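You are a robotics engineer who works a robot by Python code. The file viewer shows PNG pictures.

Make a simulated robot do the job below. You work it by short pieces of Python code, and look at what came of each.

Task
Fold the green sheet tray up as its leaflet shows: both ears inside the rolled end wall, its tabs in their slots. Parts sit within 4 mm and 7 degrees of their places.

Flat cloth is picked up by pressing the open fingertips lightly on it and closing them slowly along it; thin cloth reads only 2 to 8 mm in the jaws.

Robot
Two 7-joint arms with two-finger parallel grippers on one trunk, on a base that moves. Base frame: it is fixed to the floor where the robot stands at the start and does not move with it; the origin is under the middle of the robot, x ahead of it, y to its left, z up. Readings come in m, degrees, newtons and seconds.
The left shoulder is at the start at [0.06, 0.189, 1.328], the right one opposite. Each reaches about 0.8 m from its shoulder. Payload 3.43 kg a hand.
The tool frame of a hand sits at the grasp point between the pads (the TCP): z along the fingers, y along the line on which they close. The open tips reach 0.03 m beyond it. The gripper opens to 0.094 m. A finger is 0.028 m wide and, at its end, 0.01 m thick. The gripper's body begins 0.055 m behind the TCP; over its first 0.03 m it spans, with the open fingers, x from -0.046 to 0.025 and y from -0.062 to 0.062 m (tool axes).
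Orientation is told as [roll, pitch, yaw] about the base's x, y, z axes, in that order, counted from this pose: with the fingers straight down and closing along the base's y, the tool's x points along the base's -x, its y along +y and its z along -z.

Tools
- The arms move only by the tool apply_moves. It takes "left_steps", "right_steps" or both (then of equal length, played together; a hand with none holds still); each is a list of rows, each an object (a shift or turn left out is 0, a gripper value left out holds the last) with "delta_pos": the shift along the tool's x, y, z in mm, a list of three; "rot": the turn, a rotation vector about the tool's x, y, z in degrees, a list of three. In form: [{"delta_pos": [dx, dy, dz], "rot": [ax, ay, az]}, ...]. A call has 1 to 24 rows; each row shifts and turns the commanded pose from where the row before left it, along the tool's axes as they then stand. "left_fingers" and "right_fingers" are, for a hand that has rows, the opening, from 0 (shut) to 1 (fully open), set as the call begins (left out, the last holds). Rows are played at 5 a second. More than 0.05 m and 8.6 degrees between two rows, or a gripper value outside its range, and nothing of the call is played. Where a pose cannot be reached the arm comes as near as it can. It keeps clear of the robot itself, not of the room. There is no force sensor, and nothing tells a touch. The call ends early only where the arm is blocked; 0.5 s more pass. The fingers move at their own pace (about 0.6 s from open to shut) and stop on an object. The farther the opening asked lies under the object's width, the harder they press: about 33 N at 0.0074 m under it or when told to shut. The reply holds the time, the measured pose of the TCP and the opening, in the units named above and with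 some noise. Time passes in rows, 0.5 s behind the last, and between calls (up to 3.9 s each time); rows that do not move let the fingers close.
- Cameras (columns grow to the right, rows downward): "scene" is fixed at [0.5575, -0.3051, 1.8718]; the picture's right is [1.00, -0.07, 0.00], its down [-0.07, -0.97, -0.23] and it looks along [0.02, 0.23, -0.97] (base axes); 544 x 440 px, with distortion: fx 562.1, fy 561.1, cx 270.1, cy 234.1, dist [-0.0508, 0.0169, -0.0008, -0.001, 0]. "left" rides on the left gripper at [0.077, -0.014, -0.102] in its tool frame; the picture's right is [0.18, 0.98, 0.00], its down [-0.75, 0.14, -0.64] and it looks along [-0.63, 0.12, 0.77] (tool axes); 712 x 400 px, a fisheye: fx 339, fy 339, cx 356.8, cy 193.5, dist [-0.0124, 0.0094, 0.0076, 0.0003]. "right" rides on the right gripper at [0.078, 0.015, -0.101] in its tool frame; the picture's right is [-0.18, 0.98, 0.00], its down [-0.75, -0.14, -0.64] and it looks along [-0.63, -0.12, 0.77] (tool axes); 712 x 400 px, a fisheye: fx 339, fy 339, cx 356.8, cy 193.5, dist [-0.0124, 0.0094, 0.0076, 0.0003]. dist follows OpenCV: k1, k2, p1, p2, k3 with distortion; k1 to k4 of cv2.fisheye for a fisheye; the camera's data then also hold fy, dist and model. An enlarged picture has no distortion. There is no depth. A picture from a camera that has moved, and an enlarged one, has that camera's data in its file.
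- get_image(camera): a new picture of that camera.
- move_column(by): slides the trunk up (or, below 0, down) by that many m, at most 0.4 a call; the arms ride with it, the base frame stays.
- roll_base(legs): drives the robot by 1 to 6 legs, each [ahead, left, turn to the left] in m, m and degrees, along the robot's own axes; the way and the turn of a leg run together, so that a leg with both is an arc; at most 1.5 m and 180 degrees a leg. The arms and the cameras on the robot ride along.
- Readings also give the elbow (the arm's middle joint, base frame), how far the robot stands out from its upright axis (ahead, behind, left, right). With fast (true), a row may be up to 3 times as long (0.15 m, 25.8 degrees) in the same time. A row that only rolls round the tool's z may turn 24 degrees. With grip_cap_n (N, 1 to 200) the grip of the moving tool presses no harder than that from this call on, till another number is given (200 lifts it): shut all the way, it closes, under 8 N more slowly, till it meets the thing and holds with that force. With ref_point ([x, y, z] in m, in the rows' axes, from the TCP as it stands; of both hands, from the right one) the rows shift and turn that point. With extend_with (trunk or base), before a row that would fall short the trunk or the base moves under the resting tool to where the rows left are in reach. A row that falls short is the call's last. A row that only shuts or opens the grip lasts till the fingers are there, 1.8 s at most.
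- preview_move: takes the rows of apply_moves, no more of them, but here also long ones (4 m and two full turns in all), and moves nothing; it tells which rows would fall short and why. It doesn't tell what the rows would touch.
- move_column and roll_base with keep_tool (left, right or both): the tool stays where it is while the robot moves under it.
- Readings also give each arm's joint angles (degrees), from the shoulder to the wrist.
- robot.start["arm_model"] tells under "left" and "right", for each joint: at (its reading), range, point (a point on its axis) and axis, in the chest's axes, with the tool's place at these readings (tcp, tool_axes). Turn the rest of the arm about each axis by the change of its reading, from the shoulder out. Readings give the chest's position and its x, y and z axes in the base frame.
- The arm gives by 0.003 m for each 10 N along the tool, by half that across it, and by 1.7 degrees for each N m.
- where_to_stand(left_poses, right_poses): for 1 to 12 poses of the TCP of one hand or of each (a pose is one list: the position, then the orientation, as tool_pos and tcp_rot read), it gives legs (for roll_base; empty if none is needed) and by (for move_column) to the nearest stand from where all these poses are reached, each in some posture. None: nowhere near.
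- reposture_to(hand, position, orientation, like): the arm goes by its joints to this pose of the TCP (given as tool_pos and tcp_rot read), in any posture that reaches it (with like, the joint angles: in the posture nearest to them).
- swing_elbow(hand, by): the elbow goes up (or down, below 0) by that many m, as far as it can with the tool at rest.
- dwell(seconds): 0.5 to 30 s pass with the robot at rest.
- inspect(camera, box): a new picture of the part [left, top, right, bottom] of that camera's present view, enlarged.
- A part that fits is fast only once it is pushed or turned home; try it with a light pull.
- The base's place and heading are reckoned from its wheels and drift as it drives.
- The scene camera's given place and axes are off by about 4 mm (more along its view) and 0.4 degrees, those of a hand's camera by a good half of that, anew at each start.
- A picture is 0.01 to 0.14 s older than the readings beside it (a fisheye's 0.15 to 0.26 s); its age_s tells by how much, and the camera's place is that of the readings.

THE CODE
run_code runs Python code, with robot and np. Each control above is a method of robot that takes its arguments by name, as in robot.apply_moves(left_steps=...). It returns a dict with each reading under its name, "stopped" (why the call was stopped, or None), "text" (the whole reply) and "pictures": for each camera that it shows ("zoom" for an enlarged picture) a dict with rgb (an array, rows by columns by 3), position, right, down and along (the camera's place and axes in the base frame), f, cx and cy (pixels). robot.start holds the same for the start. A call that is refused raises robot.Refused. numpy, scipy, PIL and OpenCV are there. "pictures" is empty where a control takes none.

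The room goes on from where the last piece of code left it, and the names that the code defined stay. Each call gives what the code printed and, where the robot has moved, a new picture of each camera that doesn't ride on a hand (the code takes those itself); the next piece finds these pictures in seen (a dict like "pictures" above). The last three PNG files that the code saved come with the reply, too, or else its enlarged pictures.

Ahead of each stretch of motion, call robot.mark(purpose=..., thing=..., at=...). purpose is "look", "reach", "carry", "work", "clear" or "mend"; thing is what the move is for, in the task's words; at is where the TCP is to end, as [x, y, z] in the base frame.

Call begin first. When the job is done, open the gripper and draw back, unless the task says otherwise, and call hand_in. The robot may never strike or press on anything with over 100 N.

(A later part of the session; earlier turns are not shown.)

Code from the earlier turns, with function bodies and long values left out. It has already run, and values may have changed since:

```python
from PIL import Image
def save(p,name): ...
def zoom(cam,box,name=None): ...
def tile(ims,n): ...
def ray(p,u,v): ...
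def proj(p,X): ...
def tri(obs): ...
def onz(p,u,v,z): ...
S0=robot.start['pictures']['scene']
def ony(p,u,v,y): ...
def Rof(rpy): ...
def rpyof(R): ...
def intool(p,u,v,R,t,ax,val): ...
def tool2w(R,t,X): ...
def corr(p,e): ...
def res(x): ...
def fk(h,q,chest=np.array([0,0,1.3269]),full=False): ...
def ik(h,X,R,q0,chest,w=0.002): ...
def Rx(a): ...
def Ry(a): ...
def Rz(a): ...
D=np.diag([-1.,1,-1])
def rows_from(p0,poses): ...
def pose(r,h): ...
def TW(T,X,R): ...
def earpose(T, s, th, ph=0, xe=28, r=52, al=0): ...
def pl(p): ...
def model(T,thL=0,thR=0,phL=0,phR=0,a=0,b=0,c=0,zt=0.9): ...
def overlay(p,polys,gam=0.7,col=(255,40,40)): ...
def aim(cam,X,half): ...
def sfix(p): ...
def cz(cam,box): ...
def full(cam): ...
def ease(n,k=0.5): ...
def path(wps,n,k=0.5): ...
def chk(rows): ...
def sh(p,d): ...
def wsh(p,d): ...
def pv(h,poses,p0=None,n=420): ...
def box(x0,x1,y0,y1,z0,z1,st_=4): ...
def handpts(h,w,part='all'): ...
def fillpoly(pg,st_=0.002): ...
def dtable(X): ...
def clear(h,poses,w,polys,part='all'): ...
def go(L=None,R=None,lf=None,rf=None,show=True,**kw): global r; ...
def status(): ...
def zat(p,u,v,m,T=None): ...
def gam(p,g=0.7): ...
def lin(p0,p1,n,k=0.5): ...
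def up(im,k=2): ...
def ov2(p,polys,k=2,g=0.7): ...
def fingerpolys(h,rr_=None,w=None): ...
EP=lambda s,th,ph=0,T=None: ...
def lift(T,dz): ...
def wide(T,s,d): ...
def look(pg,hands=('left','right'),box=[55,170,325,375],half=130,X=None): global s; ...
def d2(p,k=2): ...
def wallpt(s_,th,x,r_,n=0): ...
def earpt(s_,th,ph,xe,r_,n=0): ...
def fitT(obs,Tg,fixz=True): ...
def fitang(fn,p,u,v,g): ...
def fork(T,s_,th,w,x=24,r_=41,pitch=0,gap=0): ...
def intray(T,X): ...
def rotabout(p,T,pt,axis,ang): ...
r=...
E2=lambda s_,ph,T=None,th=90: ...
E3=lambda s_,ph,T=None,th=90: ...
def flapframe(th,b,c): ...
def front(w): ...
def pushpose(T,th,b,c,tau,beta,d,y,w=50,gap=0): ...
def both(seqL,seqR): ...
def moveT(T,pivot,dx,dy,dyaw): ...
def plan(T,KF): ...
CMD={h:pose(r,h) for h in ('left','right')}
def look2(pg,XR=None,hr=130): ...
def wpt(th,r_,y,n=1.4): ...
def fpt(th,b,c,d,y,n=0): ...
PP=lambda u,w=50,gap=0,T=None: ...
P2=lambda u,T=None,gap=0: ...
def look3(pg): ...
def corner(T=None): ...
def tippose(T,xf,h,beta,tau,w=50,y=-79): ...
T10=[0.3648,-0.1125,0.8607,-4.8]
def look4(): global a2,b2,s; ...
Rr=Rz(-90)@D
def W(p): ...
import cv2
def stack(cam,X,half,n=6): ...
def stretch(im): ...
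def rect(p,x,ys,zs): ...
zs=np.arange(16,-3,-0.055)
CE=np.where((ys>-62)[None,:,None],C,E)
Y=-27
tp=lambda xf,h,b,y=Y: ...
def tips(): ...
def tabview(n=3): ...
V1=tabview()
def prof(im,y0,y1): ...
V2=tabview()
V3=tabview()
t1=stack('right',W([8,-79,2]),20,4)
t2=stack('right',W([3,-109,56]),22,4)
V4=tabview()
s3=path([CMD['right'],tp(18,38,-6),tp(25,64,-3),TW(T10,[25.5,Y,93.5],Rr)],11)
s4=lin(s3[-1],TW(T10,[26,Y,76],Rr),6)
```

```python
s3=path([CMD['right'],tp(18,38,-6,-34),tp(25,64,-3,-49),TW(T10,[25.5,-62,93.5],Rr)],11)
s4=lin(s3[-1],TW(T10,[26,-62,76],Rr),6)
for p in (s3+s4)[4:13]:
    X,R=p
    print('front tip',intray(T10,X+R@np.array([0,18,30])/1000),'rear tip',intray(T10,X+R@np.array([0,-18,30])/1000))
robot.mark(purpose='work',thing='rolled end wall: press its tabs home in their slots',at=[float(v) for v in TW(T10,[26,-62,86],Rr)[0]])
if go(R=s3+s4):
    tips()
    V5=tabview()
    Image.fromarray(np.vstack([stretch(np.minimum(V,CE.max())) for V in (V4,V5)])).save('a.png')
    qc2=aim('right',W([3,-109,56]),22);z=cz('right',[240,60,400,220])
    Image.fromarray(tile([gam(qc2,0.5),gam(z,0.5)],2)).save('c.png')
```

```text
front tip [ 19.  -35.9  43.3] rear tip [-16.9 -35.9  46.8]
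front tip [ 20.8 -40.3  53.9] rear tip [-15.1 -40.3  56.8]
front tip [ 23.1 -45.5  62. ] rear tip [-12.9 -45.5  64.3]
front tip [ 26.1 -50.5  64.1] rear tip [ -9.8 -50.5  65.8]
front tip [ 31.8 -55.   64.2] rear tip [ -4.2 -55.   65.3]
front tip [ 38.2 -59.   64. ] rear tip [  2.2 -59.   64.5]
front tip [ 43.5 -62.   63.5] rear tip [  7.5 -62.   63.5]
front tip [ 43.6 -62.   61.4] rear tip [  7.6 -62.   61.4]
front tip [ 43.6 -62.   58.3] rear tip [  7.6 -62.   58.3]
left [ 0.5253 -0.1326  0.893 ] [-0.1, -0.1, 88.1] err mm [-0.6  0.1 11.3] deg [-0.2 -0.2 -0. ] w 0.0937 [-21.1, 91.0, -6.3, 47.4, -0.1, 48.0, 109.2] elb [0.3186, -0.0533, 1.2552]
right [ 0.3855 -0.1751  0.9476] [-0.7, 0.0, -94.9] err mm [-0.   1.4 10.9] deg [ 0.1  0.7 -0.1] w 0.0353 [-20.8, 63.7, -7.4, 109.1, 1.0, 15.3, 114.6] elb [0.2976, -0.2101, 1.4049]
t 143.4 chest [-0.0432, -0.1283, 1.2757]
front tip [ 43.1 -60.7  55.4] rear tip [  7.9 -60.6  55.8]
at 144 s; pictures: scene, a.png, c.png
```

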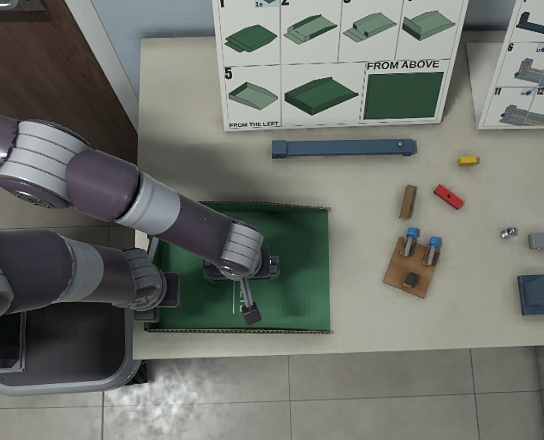

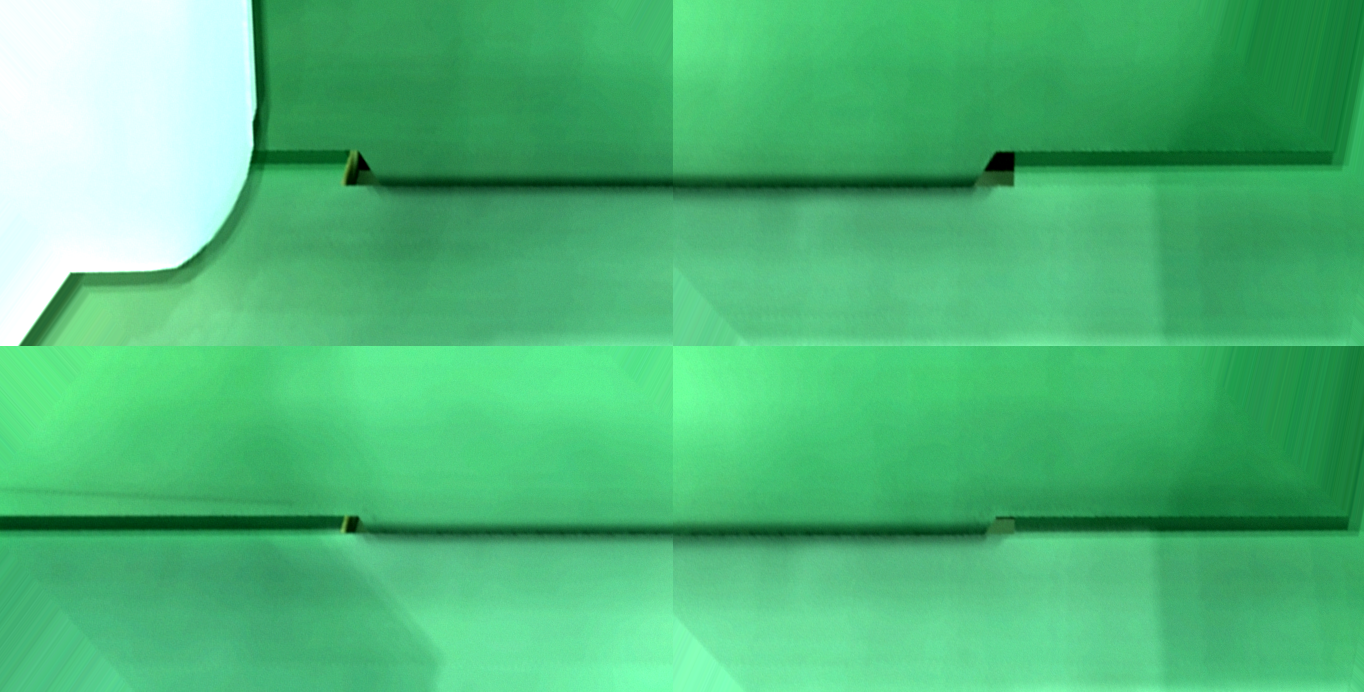

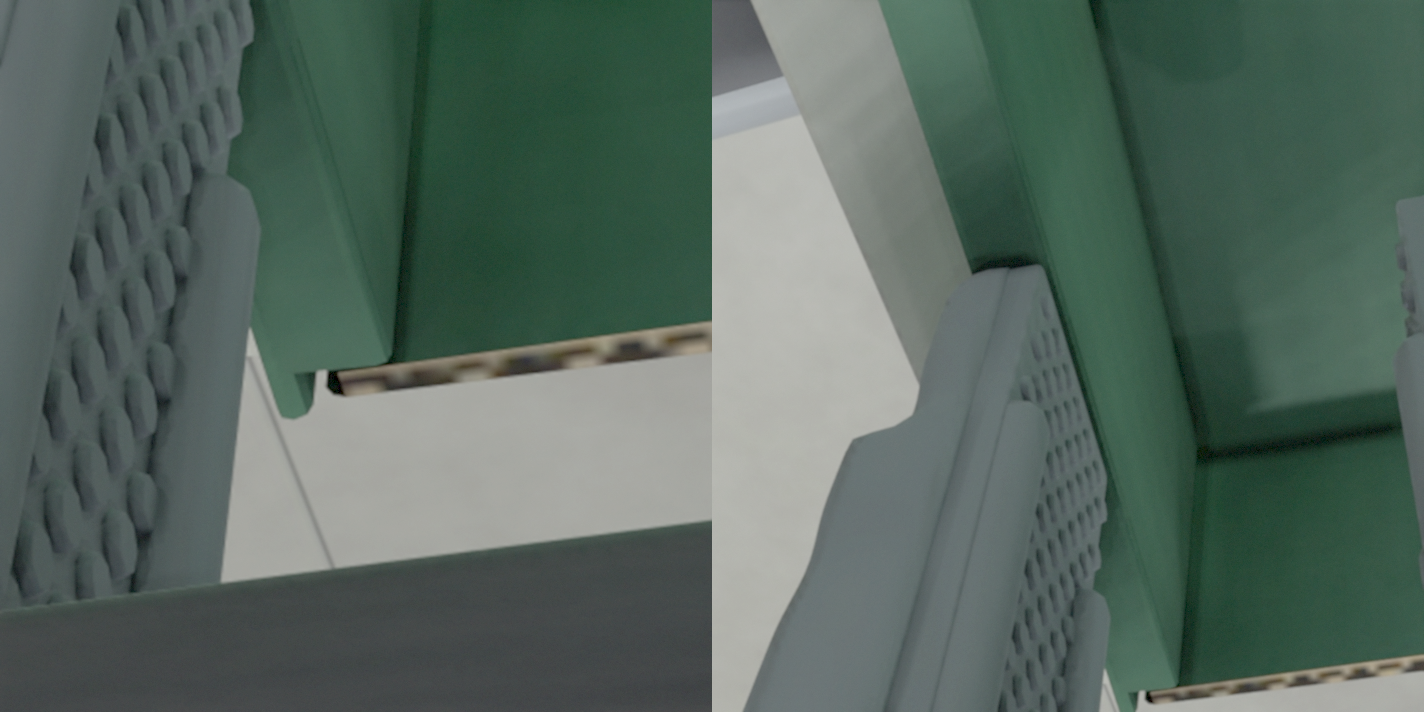

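```python
tgt=TW(T10,[25.5,-62,93],Rr)
robot.mark(purpose='clear',thing='rolled end wall',at=[float(v) for v in tgt[0]])
go(R=lin(CMD['right'],tgt,3))
tips()
V6=tabview()
Image.fromarray(np.vstack([stretch(np.minimum(V,CE.max())) for V in (V4,V5,V6)])).save('a.png')
qc3=aim('right',W([3,-109,56]),22)
Image.fromarray(tile([gam(qc2,0.5),gam(qc3,0.5)],2)).save('c.png')
for nm,im in (('V1',V1),('V4',V4),('V5',V5),('V6',V6)):
    o=[]
    for lab,(y0,y1) in (('sh',(-84,-92)),('tab',(-52,-72))):
        g=prof(im,y0,y1)[:,1];d=np.diff(g)
        o+= [lab,round(zs[np.argmin(d)],2),round(zs[np.argmax(d)],2)]
    print(nm,o)
```

```text
left [ 0.5253 -0.1326  0.893 ] [-0.1, -0.1, 88.1] err mm [-0.6  0.1 11.3] deg [-0.2 -0.2 -0. ] w 0.0937 [-21.1, 90.5, -6.1, 48.0, -0.1, 47.6, 109.3] elb [0.3178, -0.0548, 1.2545]
right [ 0.3845 -0.1749  0.956 ] [0.0, 0.0, -94.7] err mm [-0.5  1.5  2.3] deg [-0.   0.   0.1] w 0.0352 [-21.2, 61.8, -7.2, 110.6, -0.3, 14.8, 116.2] elb [0.2917, -0.2097, 1.4124]
t 144.6 chest [-0.0418, -0.1265, 1.2767]
front tip [ 42.5 -60.5  64. ] rear tip [  7.3 -60.6  64. ]
V1 ['sh', np.float64(8.25), np.float64(7.42), 'tab', np.float64(5.77), np.float64(5.17)]
V4 ['sh', np.float64(7.75), np.float64(6.93), 'tab', np.float64(6.32), np.float64(5.77)]
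V5 ['sh', np.float64(6.65), np.float64(5.88), 'tab', np.float64(6.21), np.float64(5.66)]
V6 ['sh', np.float64(6.54), np.float64(5.77), 'tab', np.float64(6.27), np.float64(5.72)]
at 145 s; pictures: scene, a.png, c.png
```

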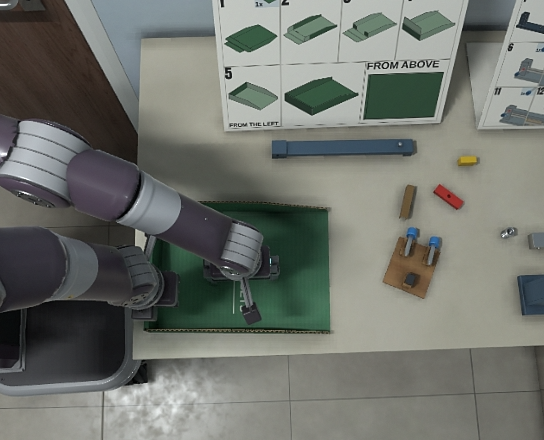

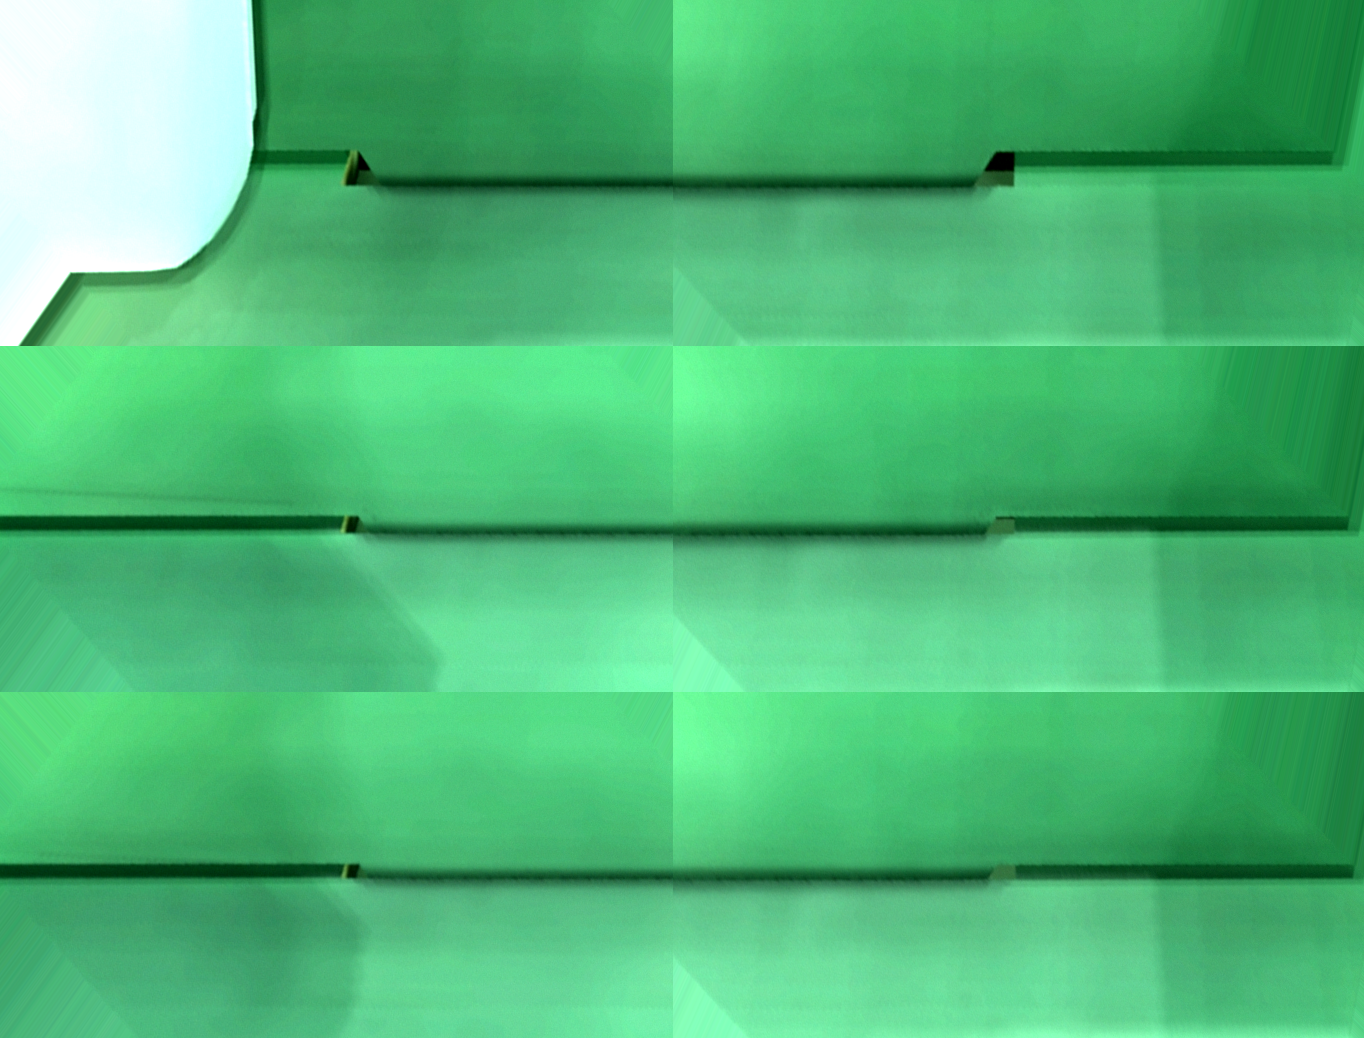

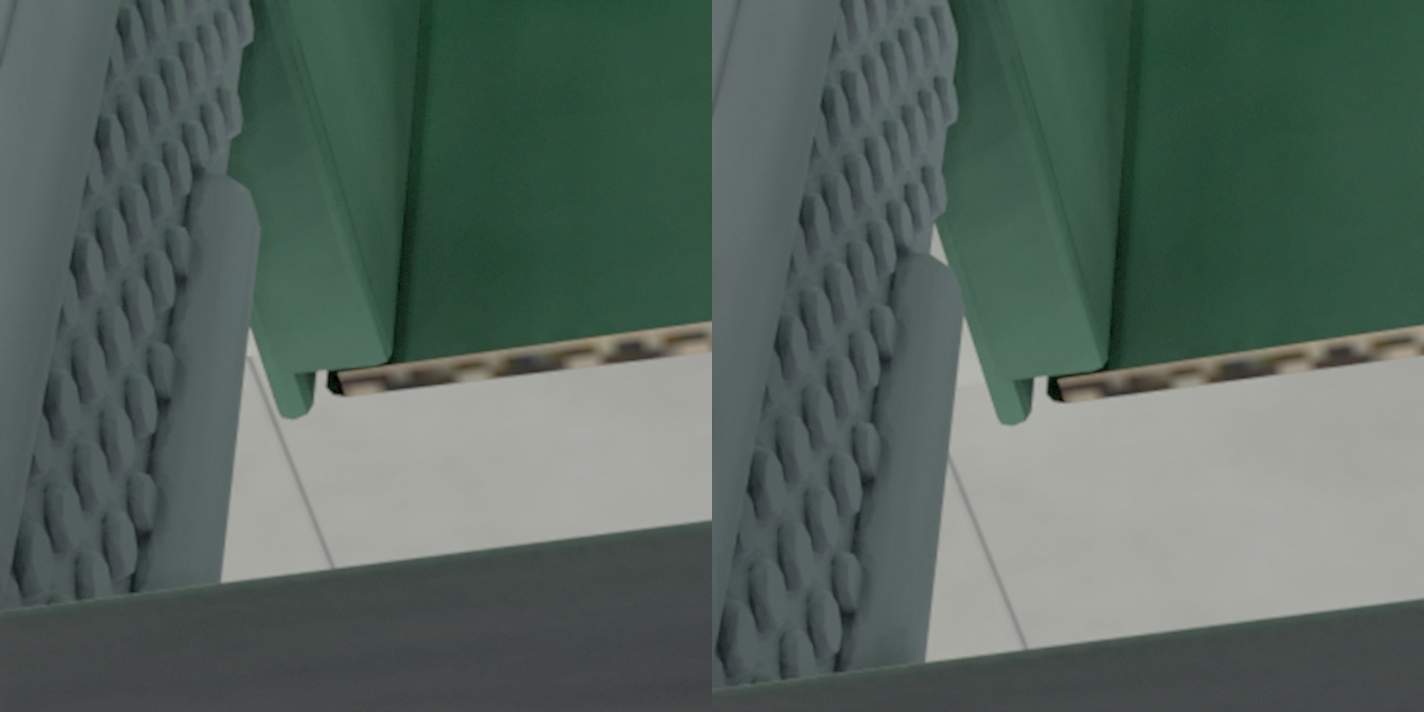

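```python
XL,RL=CMD['left'];XR,RR_=CMD['right']
sL=path([CMD['left'],(XL+[0,0.004,0.05],RL),(np.array([0.515,-0.07,0.995]),RL),(np.array([0.49,0.04,1.02]),RL)],12)
sR=path([CMD['right'],(XR+[0,-0.02,0.025],RR_),(np.array([0.385,-0.28,1.015]),RR_),(np.array([0.385,-0.37,1.03]),RR_)],12)
for a_,b_ in zip(sL,sR): print(intray(T10,a_[0]),intray(T10,b_[0]))
print(robot.preview_move(left_steps=rows_from(CMD['left'],sL),right_steps=rows_from(CMD['right'],sR))['text'])
```

```text
[162.2  -6.3  35. ] [ 26.  -68.3 102.7]
[162.1  -5.   52.8] [ 26.8 -77.6 114.2]
[161.9  -2.5  72. ] [ 27.9 -90.7 124.2]
[159.8   6.5  92.5] [  29.3 -107.9  133.9]
[154.9  24.4 113.2] [  31.  -128.1  142.7]
[148.6  46.3 129.8] [  32.9 -149.8  150.1]
[142.5  67.1 139.5] [  34.6 -171.2  155.7]
[136.   88.6 147.3] [  36.4 -191.8  160.5]
[129.1 110.2 153.2] [  38.  -211.3  164.3]
[122.5 130.6 157. ] [  39.5 -228.9  167. ]
[116.6 148.5 158.9] [  40.7 -243.7  168.6]
[112.  162.4 159.3] [  41.7 -254.9  169.3]
every row is in reach
at 145 s; pictures: scene
```

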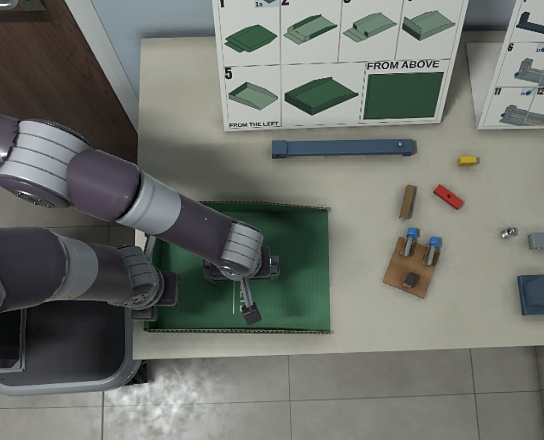

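```python
pl=full('left');X0,_=pose(r,'left')
endL=TW(T10,[145,122,160],D)[0]
pp=dict(pl);pp['position']=np.array(pl['position'])+endL-X0
for P in ([9,44,1.4],[9,80,1.4],[5,110,56],[9,110,2]): print(P,proj(pp,W(P))[0].round())
sL=path([CMD['left'],(XL+[0,0.004,0.05],RL),(np.array([0.522,-0.075,0.995]),RL),(endL,RL)],12)
robot.mark(purpose='clear',thing='green sheet tray',at=[float(v) for v in endL])
if go(L=sL,R=sR,rf=1.0):
    s=cz('scene',[115,180,365,355])
    pg=model(T10,90,90,90,90,90,90,90,zt=0)
    Image.fromarray(np.hstack([up(gam(s,0.7),2)])).save('a.png')
    Image.fromarray(tile([gam(aim('left',W([8,62,2]),45),0.5),gam(aim('left',W([8,95,30]),70),0.5)],2)).save('c.png')
```

```text
[9, 44, 1.4] [543.  19.]
[9, 80, 1.4] [527.  56.]
[5, 110, 56] [544. 117.]
[9, 110, 2] [513.  87.]
left [ 0.5189 -0.0022  1.0228] [0.1, -0.3, 88.1] err mm [-0.6  0.9  2.1] deg [0. 0. 0.] w 0.0938 [-7.4, 60.2, -0.2, 77.2, -0.4, 42.8, 95.8] elb [0.3056, 0.0242, 1.4047]
right [ 0.3845 -0.369   1.0311] [-0.1, 0.1, -94.7] err mm [-0.5  1.   1.1] deg [0.1 0.1 0.1] w 0.0942 [8.2, 46.6, -5.9, 120.4, -0.1, 18.8, 86.6] elb [0.2631, -0.3524, 1.4826]
t 148.1 chest [-0.0393, -0.1272, 1.2757]
at 148 s; pictures: scene, a.png, c.png
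```

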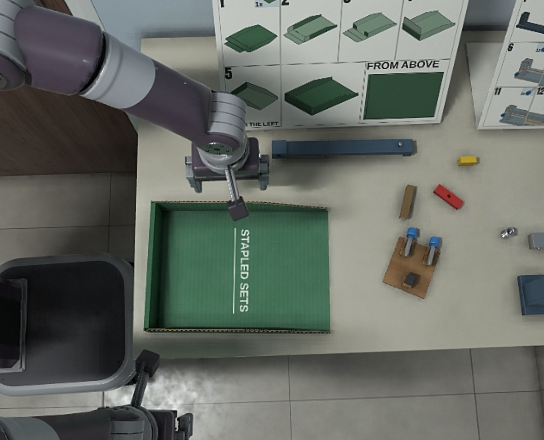

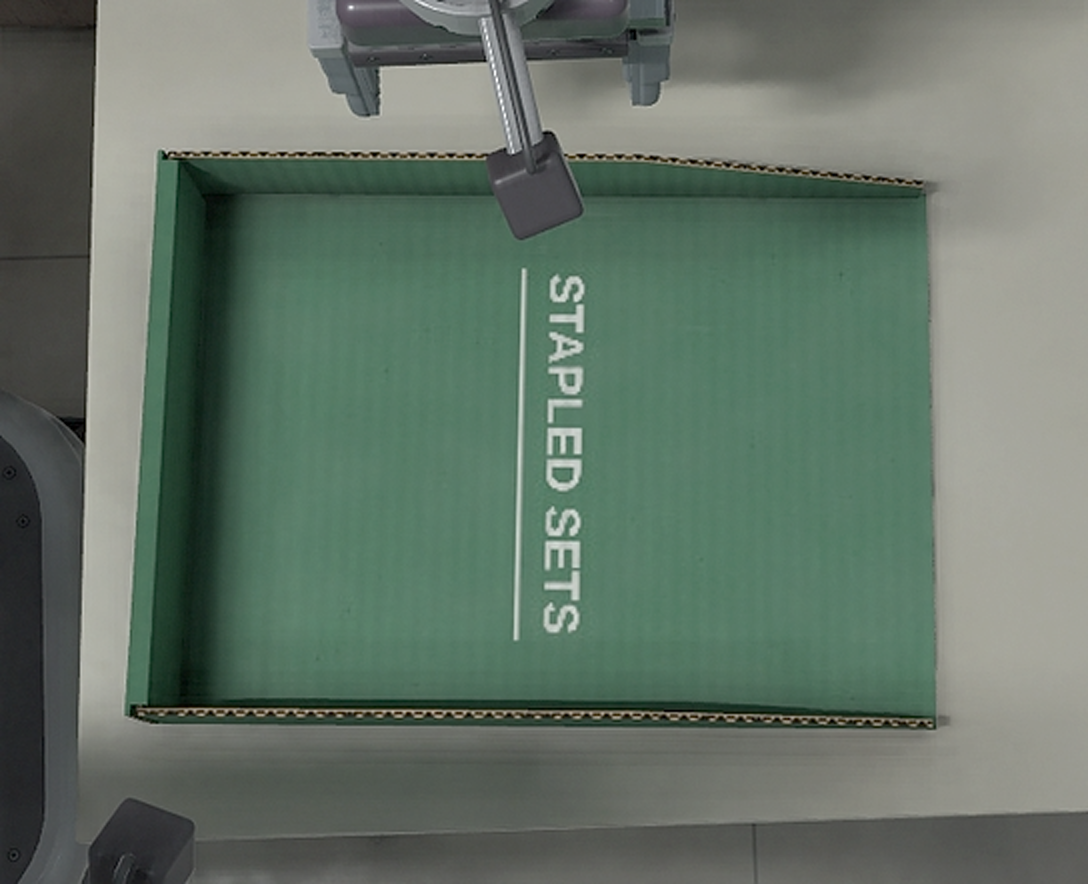

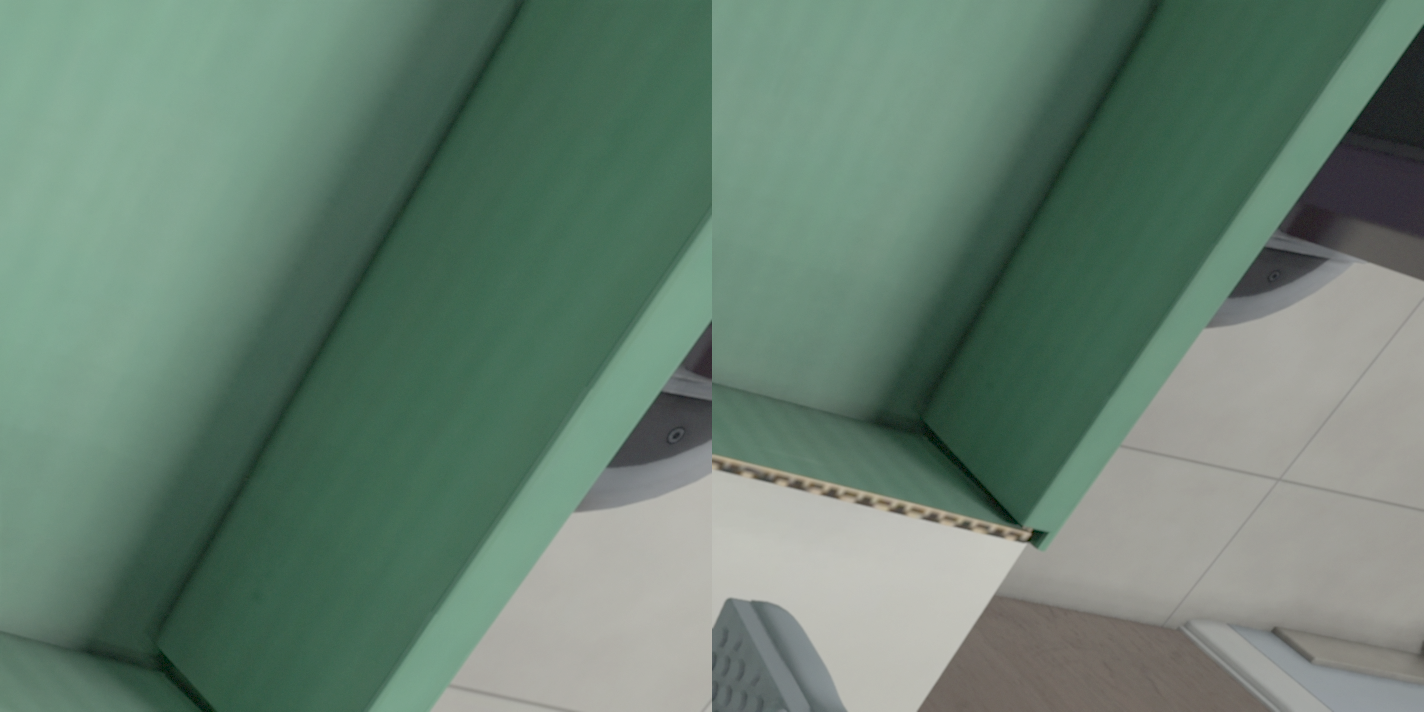

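```python
s=cz('scene',[115,180,365,355])
pg=model(T10,90,90,90,90,90,90,90,zt=0)
Image.fromarray(ov2(s,pg,2)).save('a.png')
cs=[stack('scene',W(P),20,3) for P in ([5,105,40],[5,-105,40],[6,62,10],[6,-62,10])]
l1=stack('left',W([8,46,2]),20,5);l2=stack('left',W([8,79,2]),20,5)
top=np.hstack([stretch(c['rgb']) for c in cs[:2]])
bot=np.hstack([cv2.resize(stretch(c['rgb']),(544,544)) for c in (l1,l2)])
Image.fromarray(np.vstack([top,bot])).save('b.png')
f=full('scene')
Image.fromarray(np.hstack([np.array(S0['rgb']),np.array(f['rgb'])])).save('c.png')
```

```text
at 148 s; pictures: a.png, b.png, c.png
```

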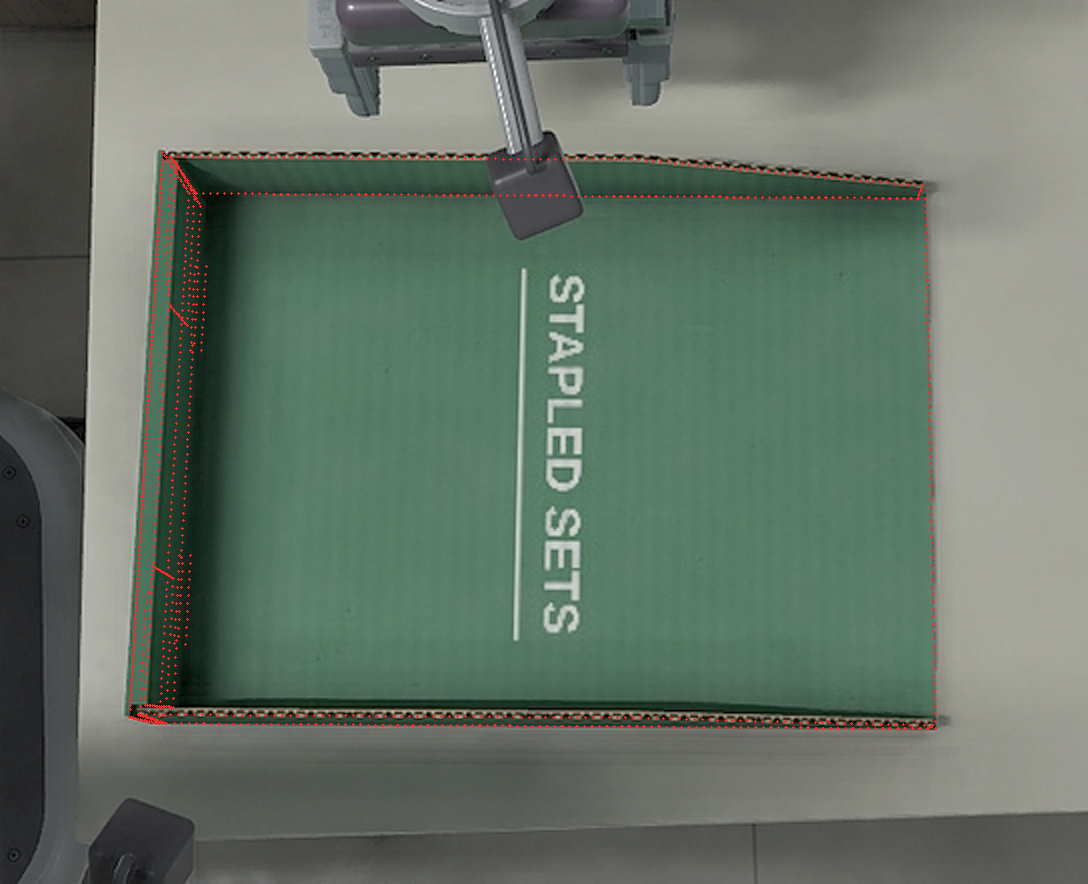

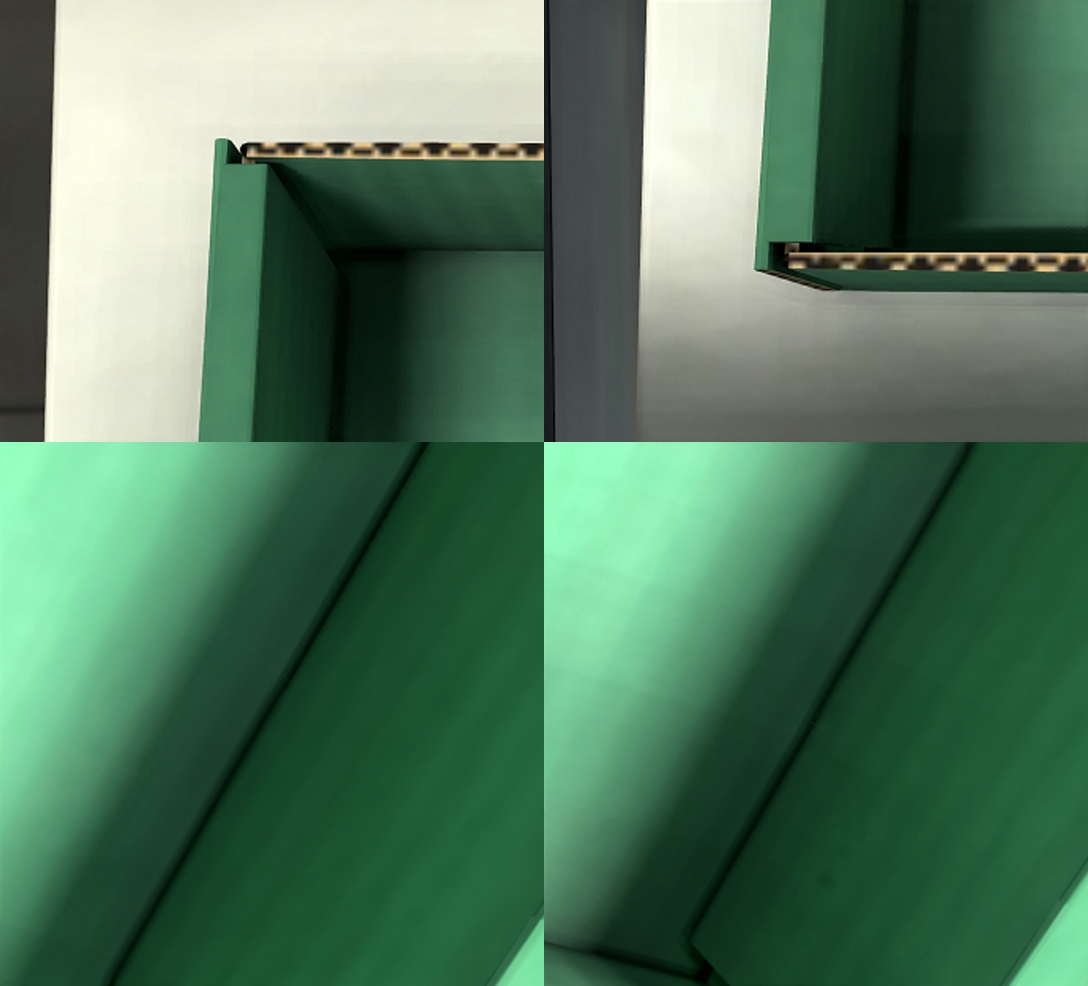

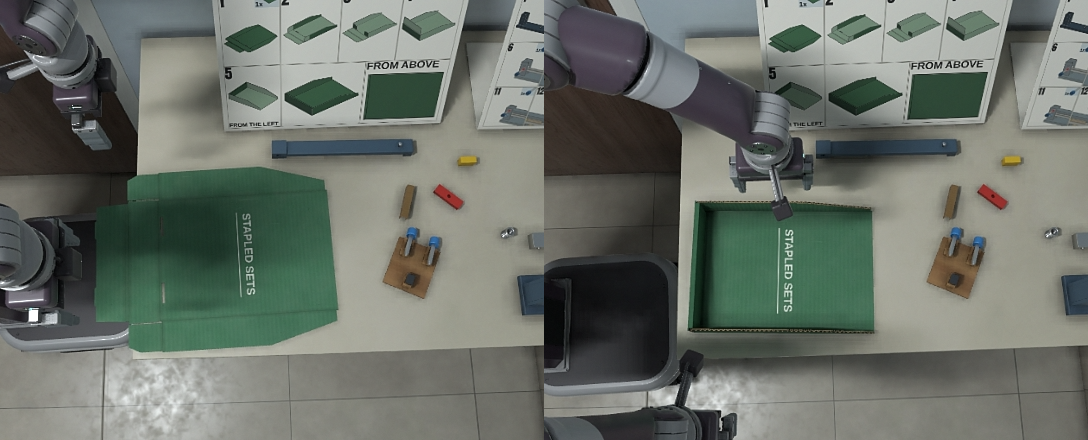

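Request:
hand_in()

```text
Handed in.
```

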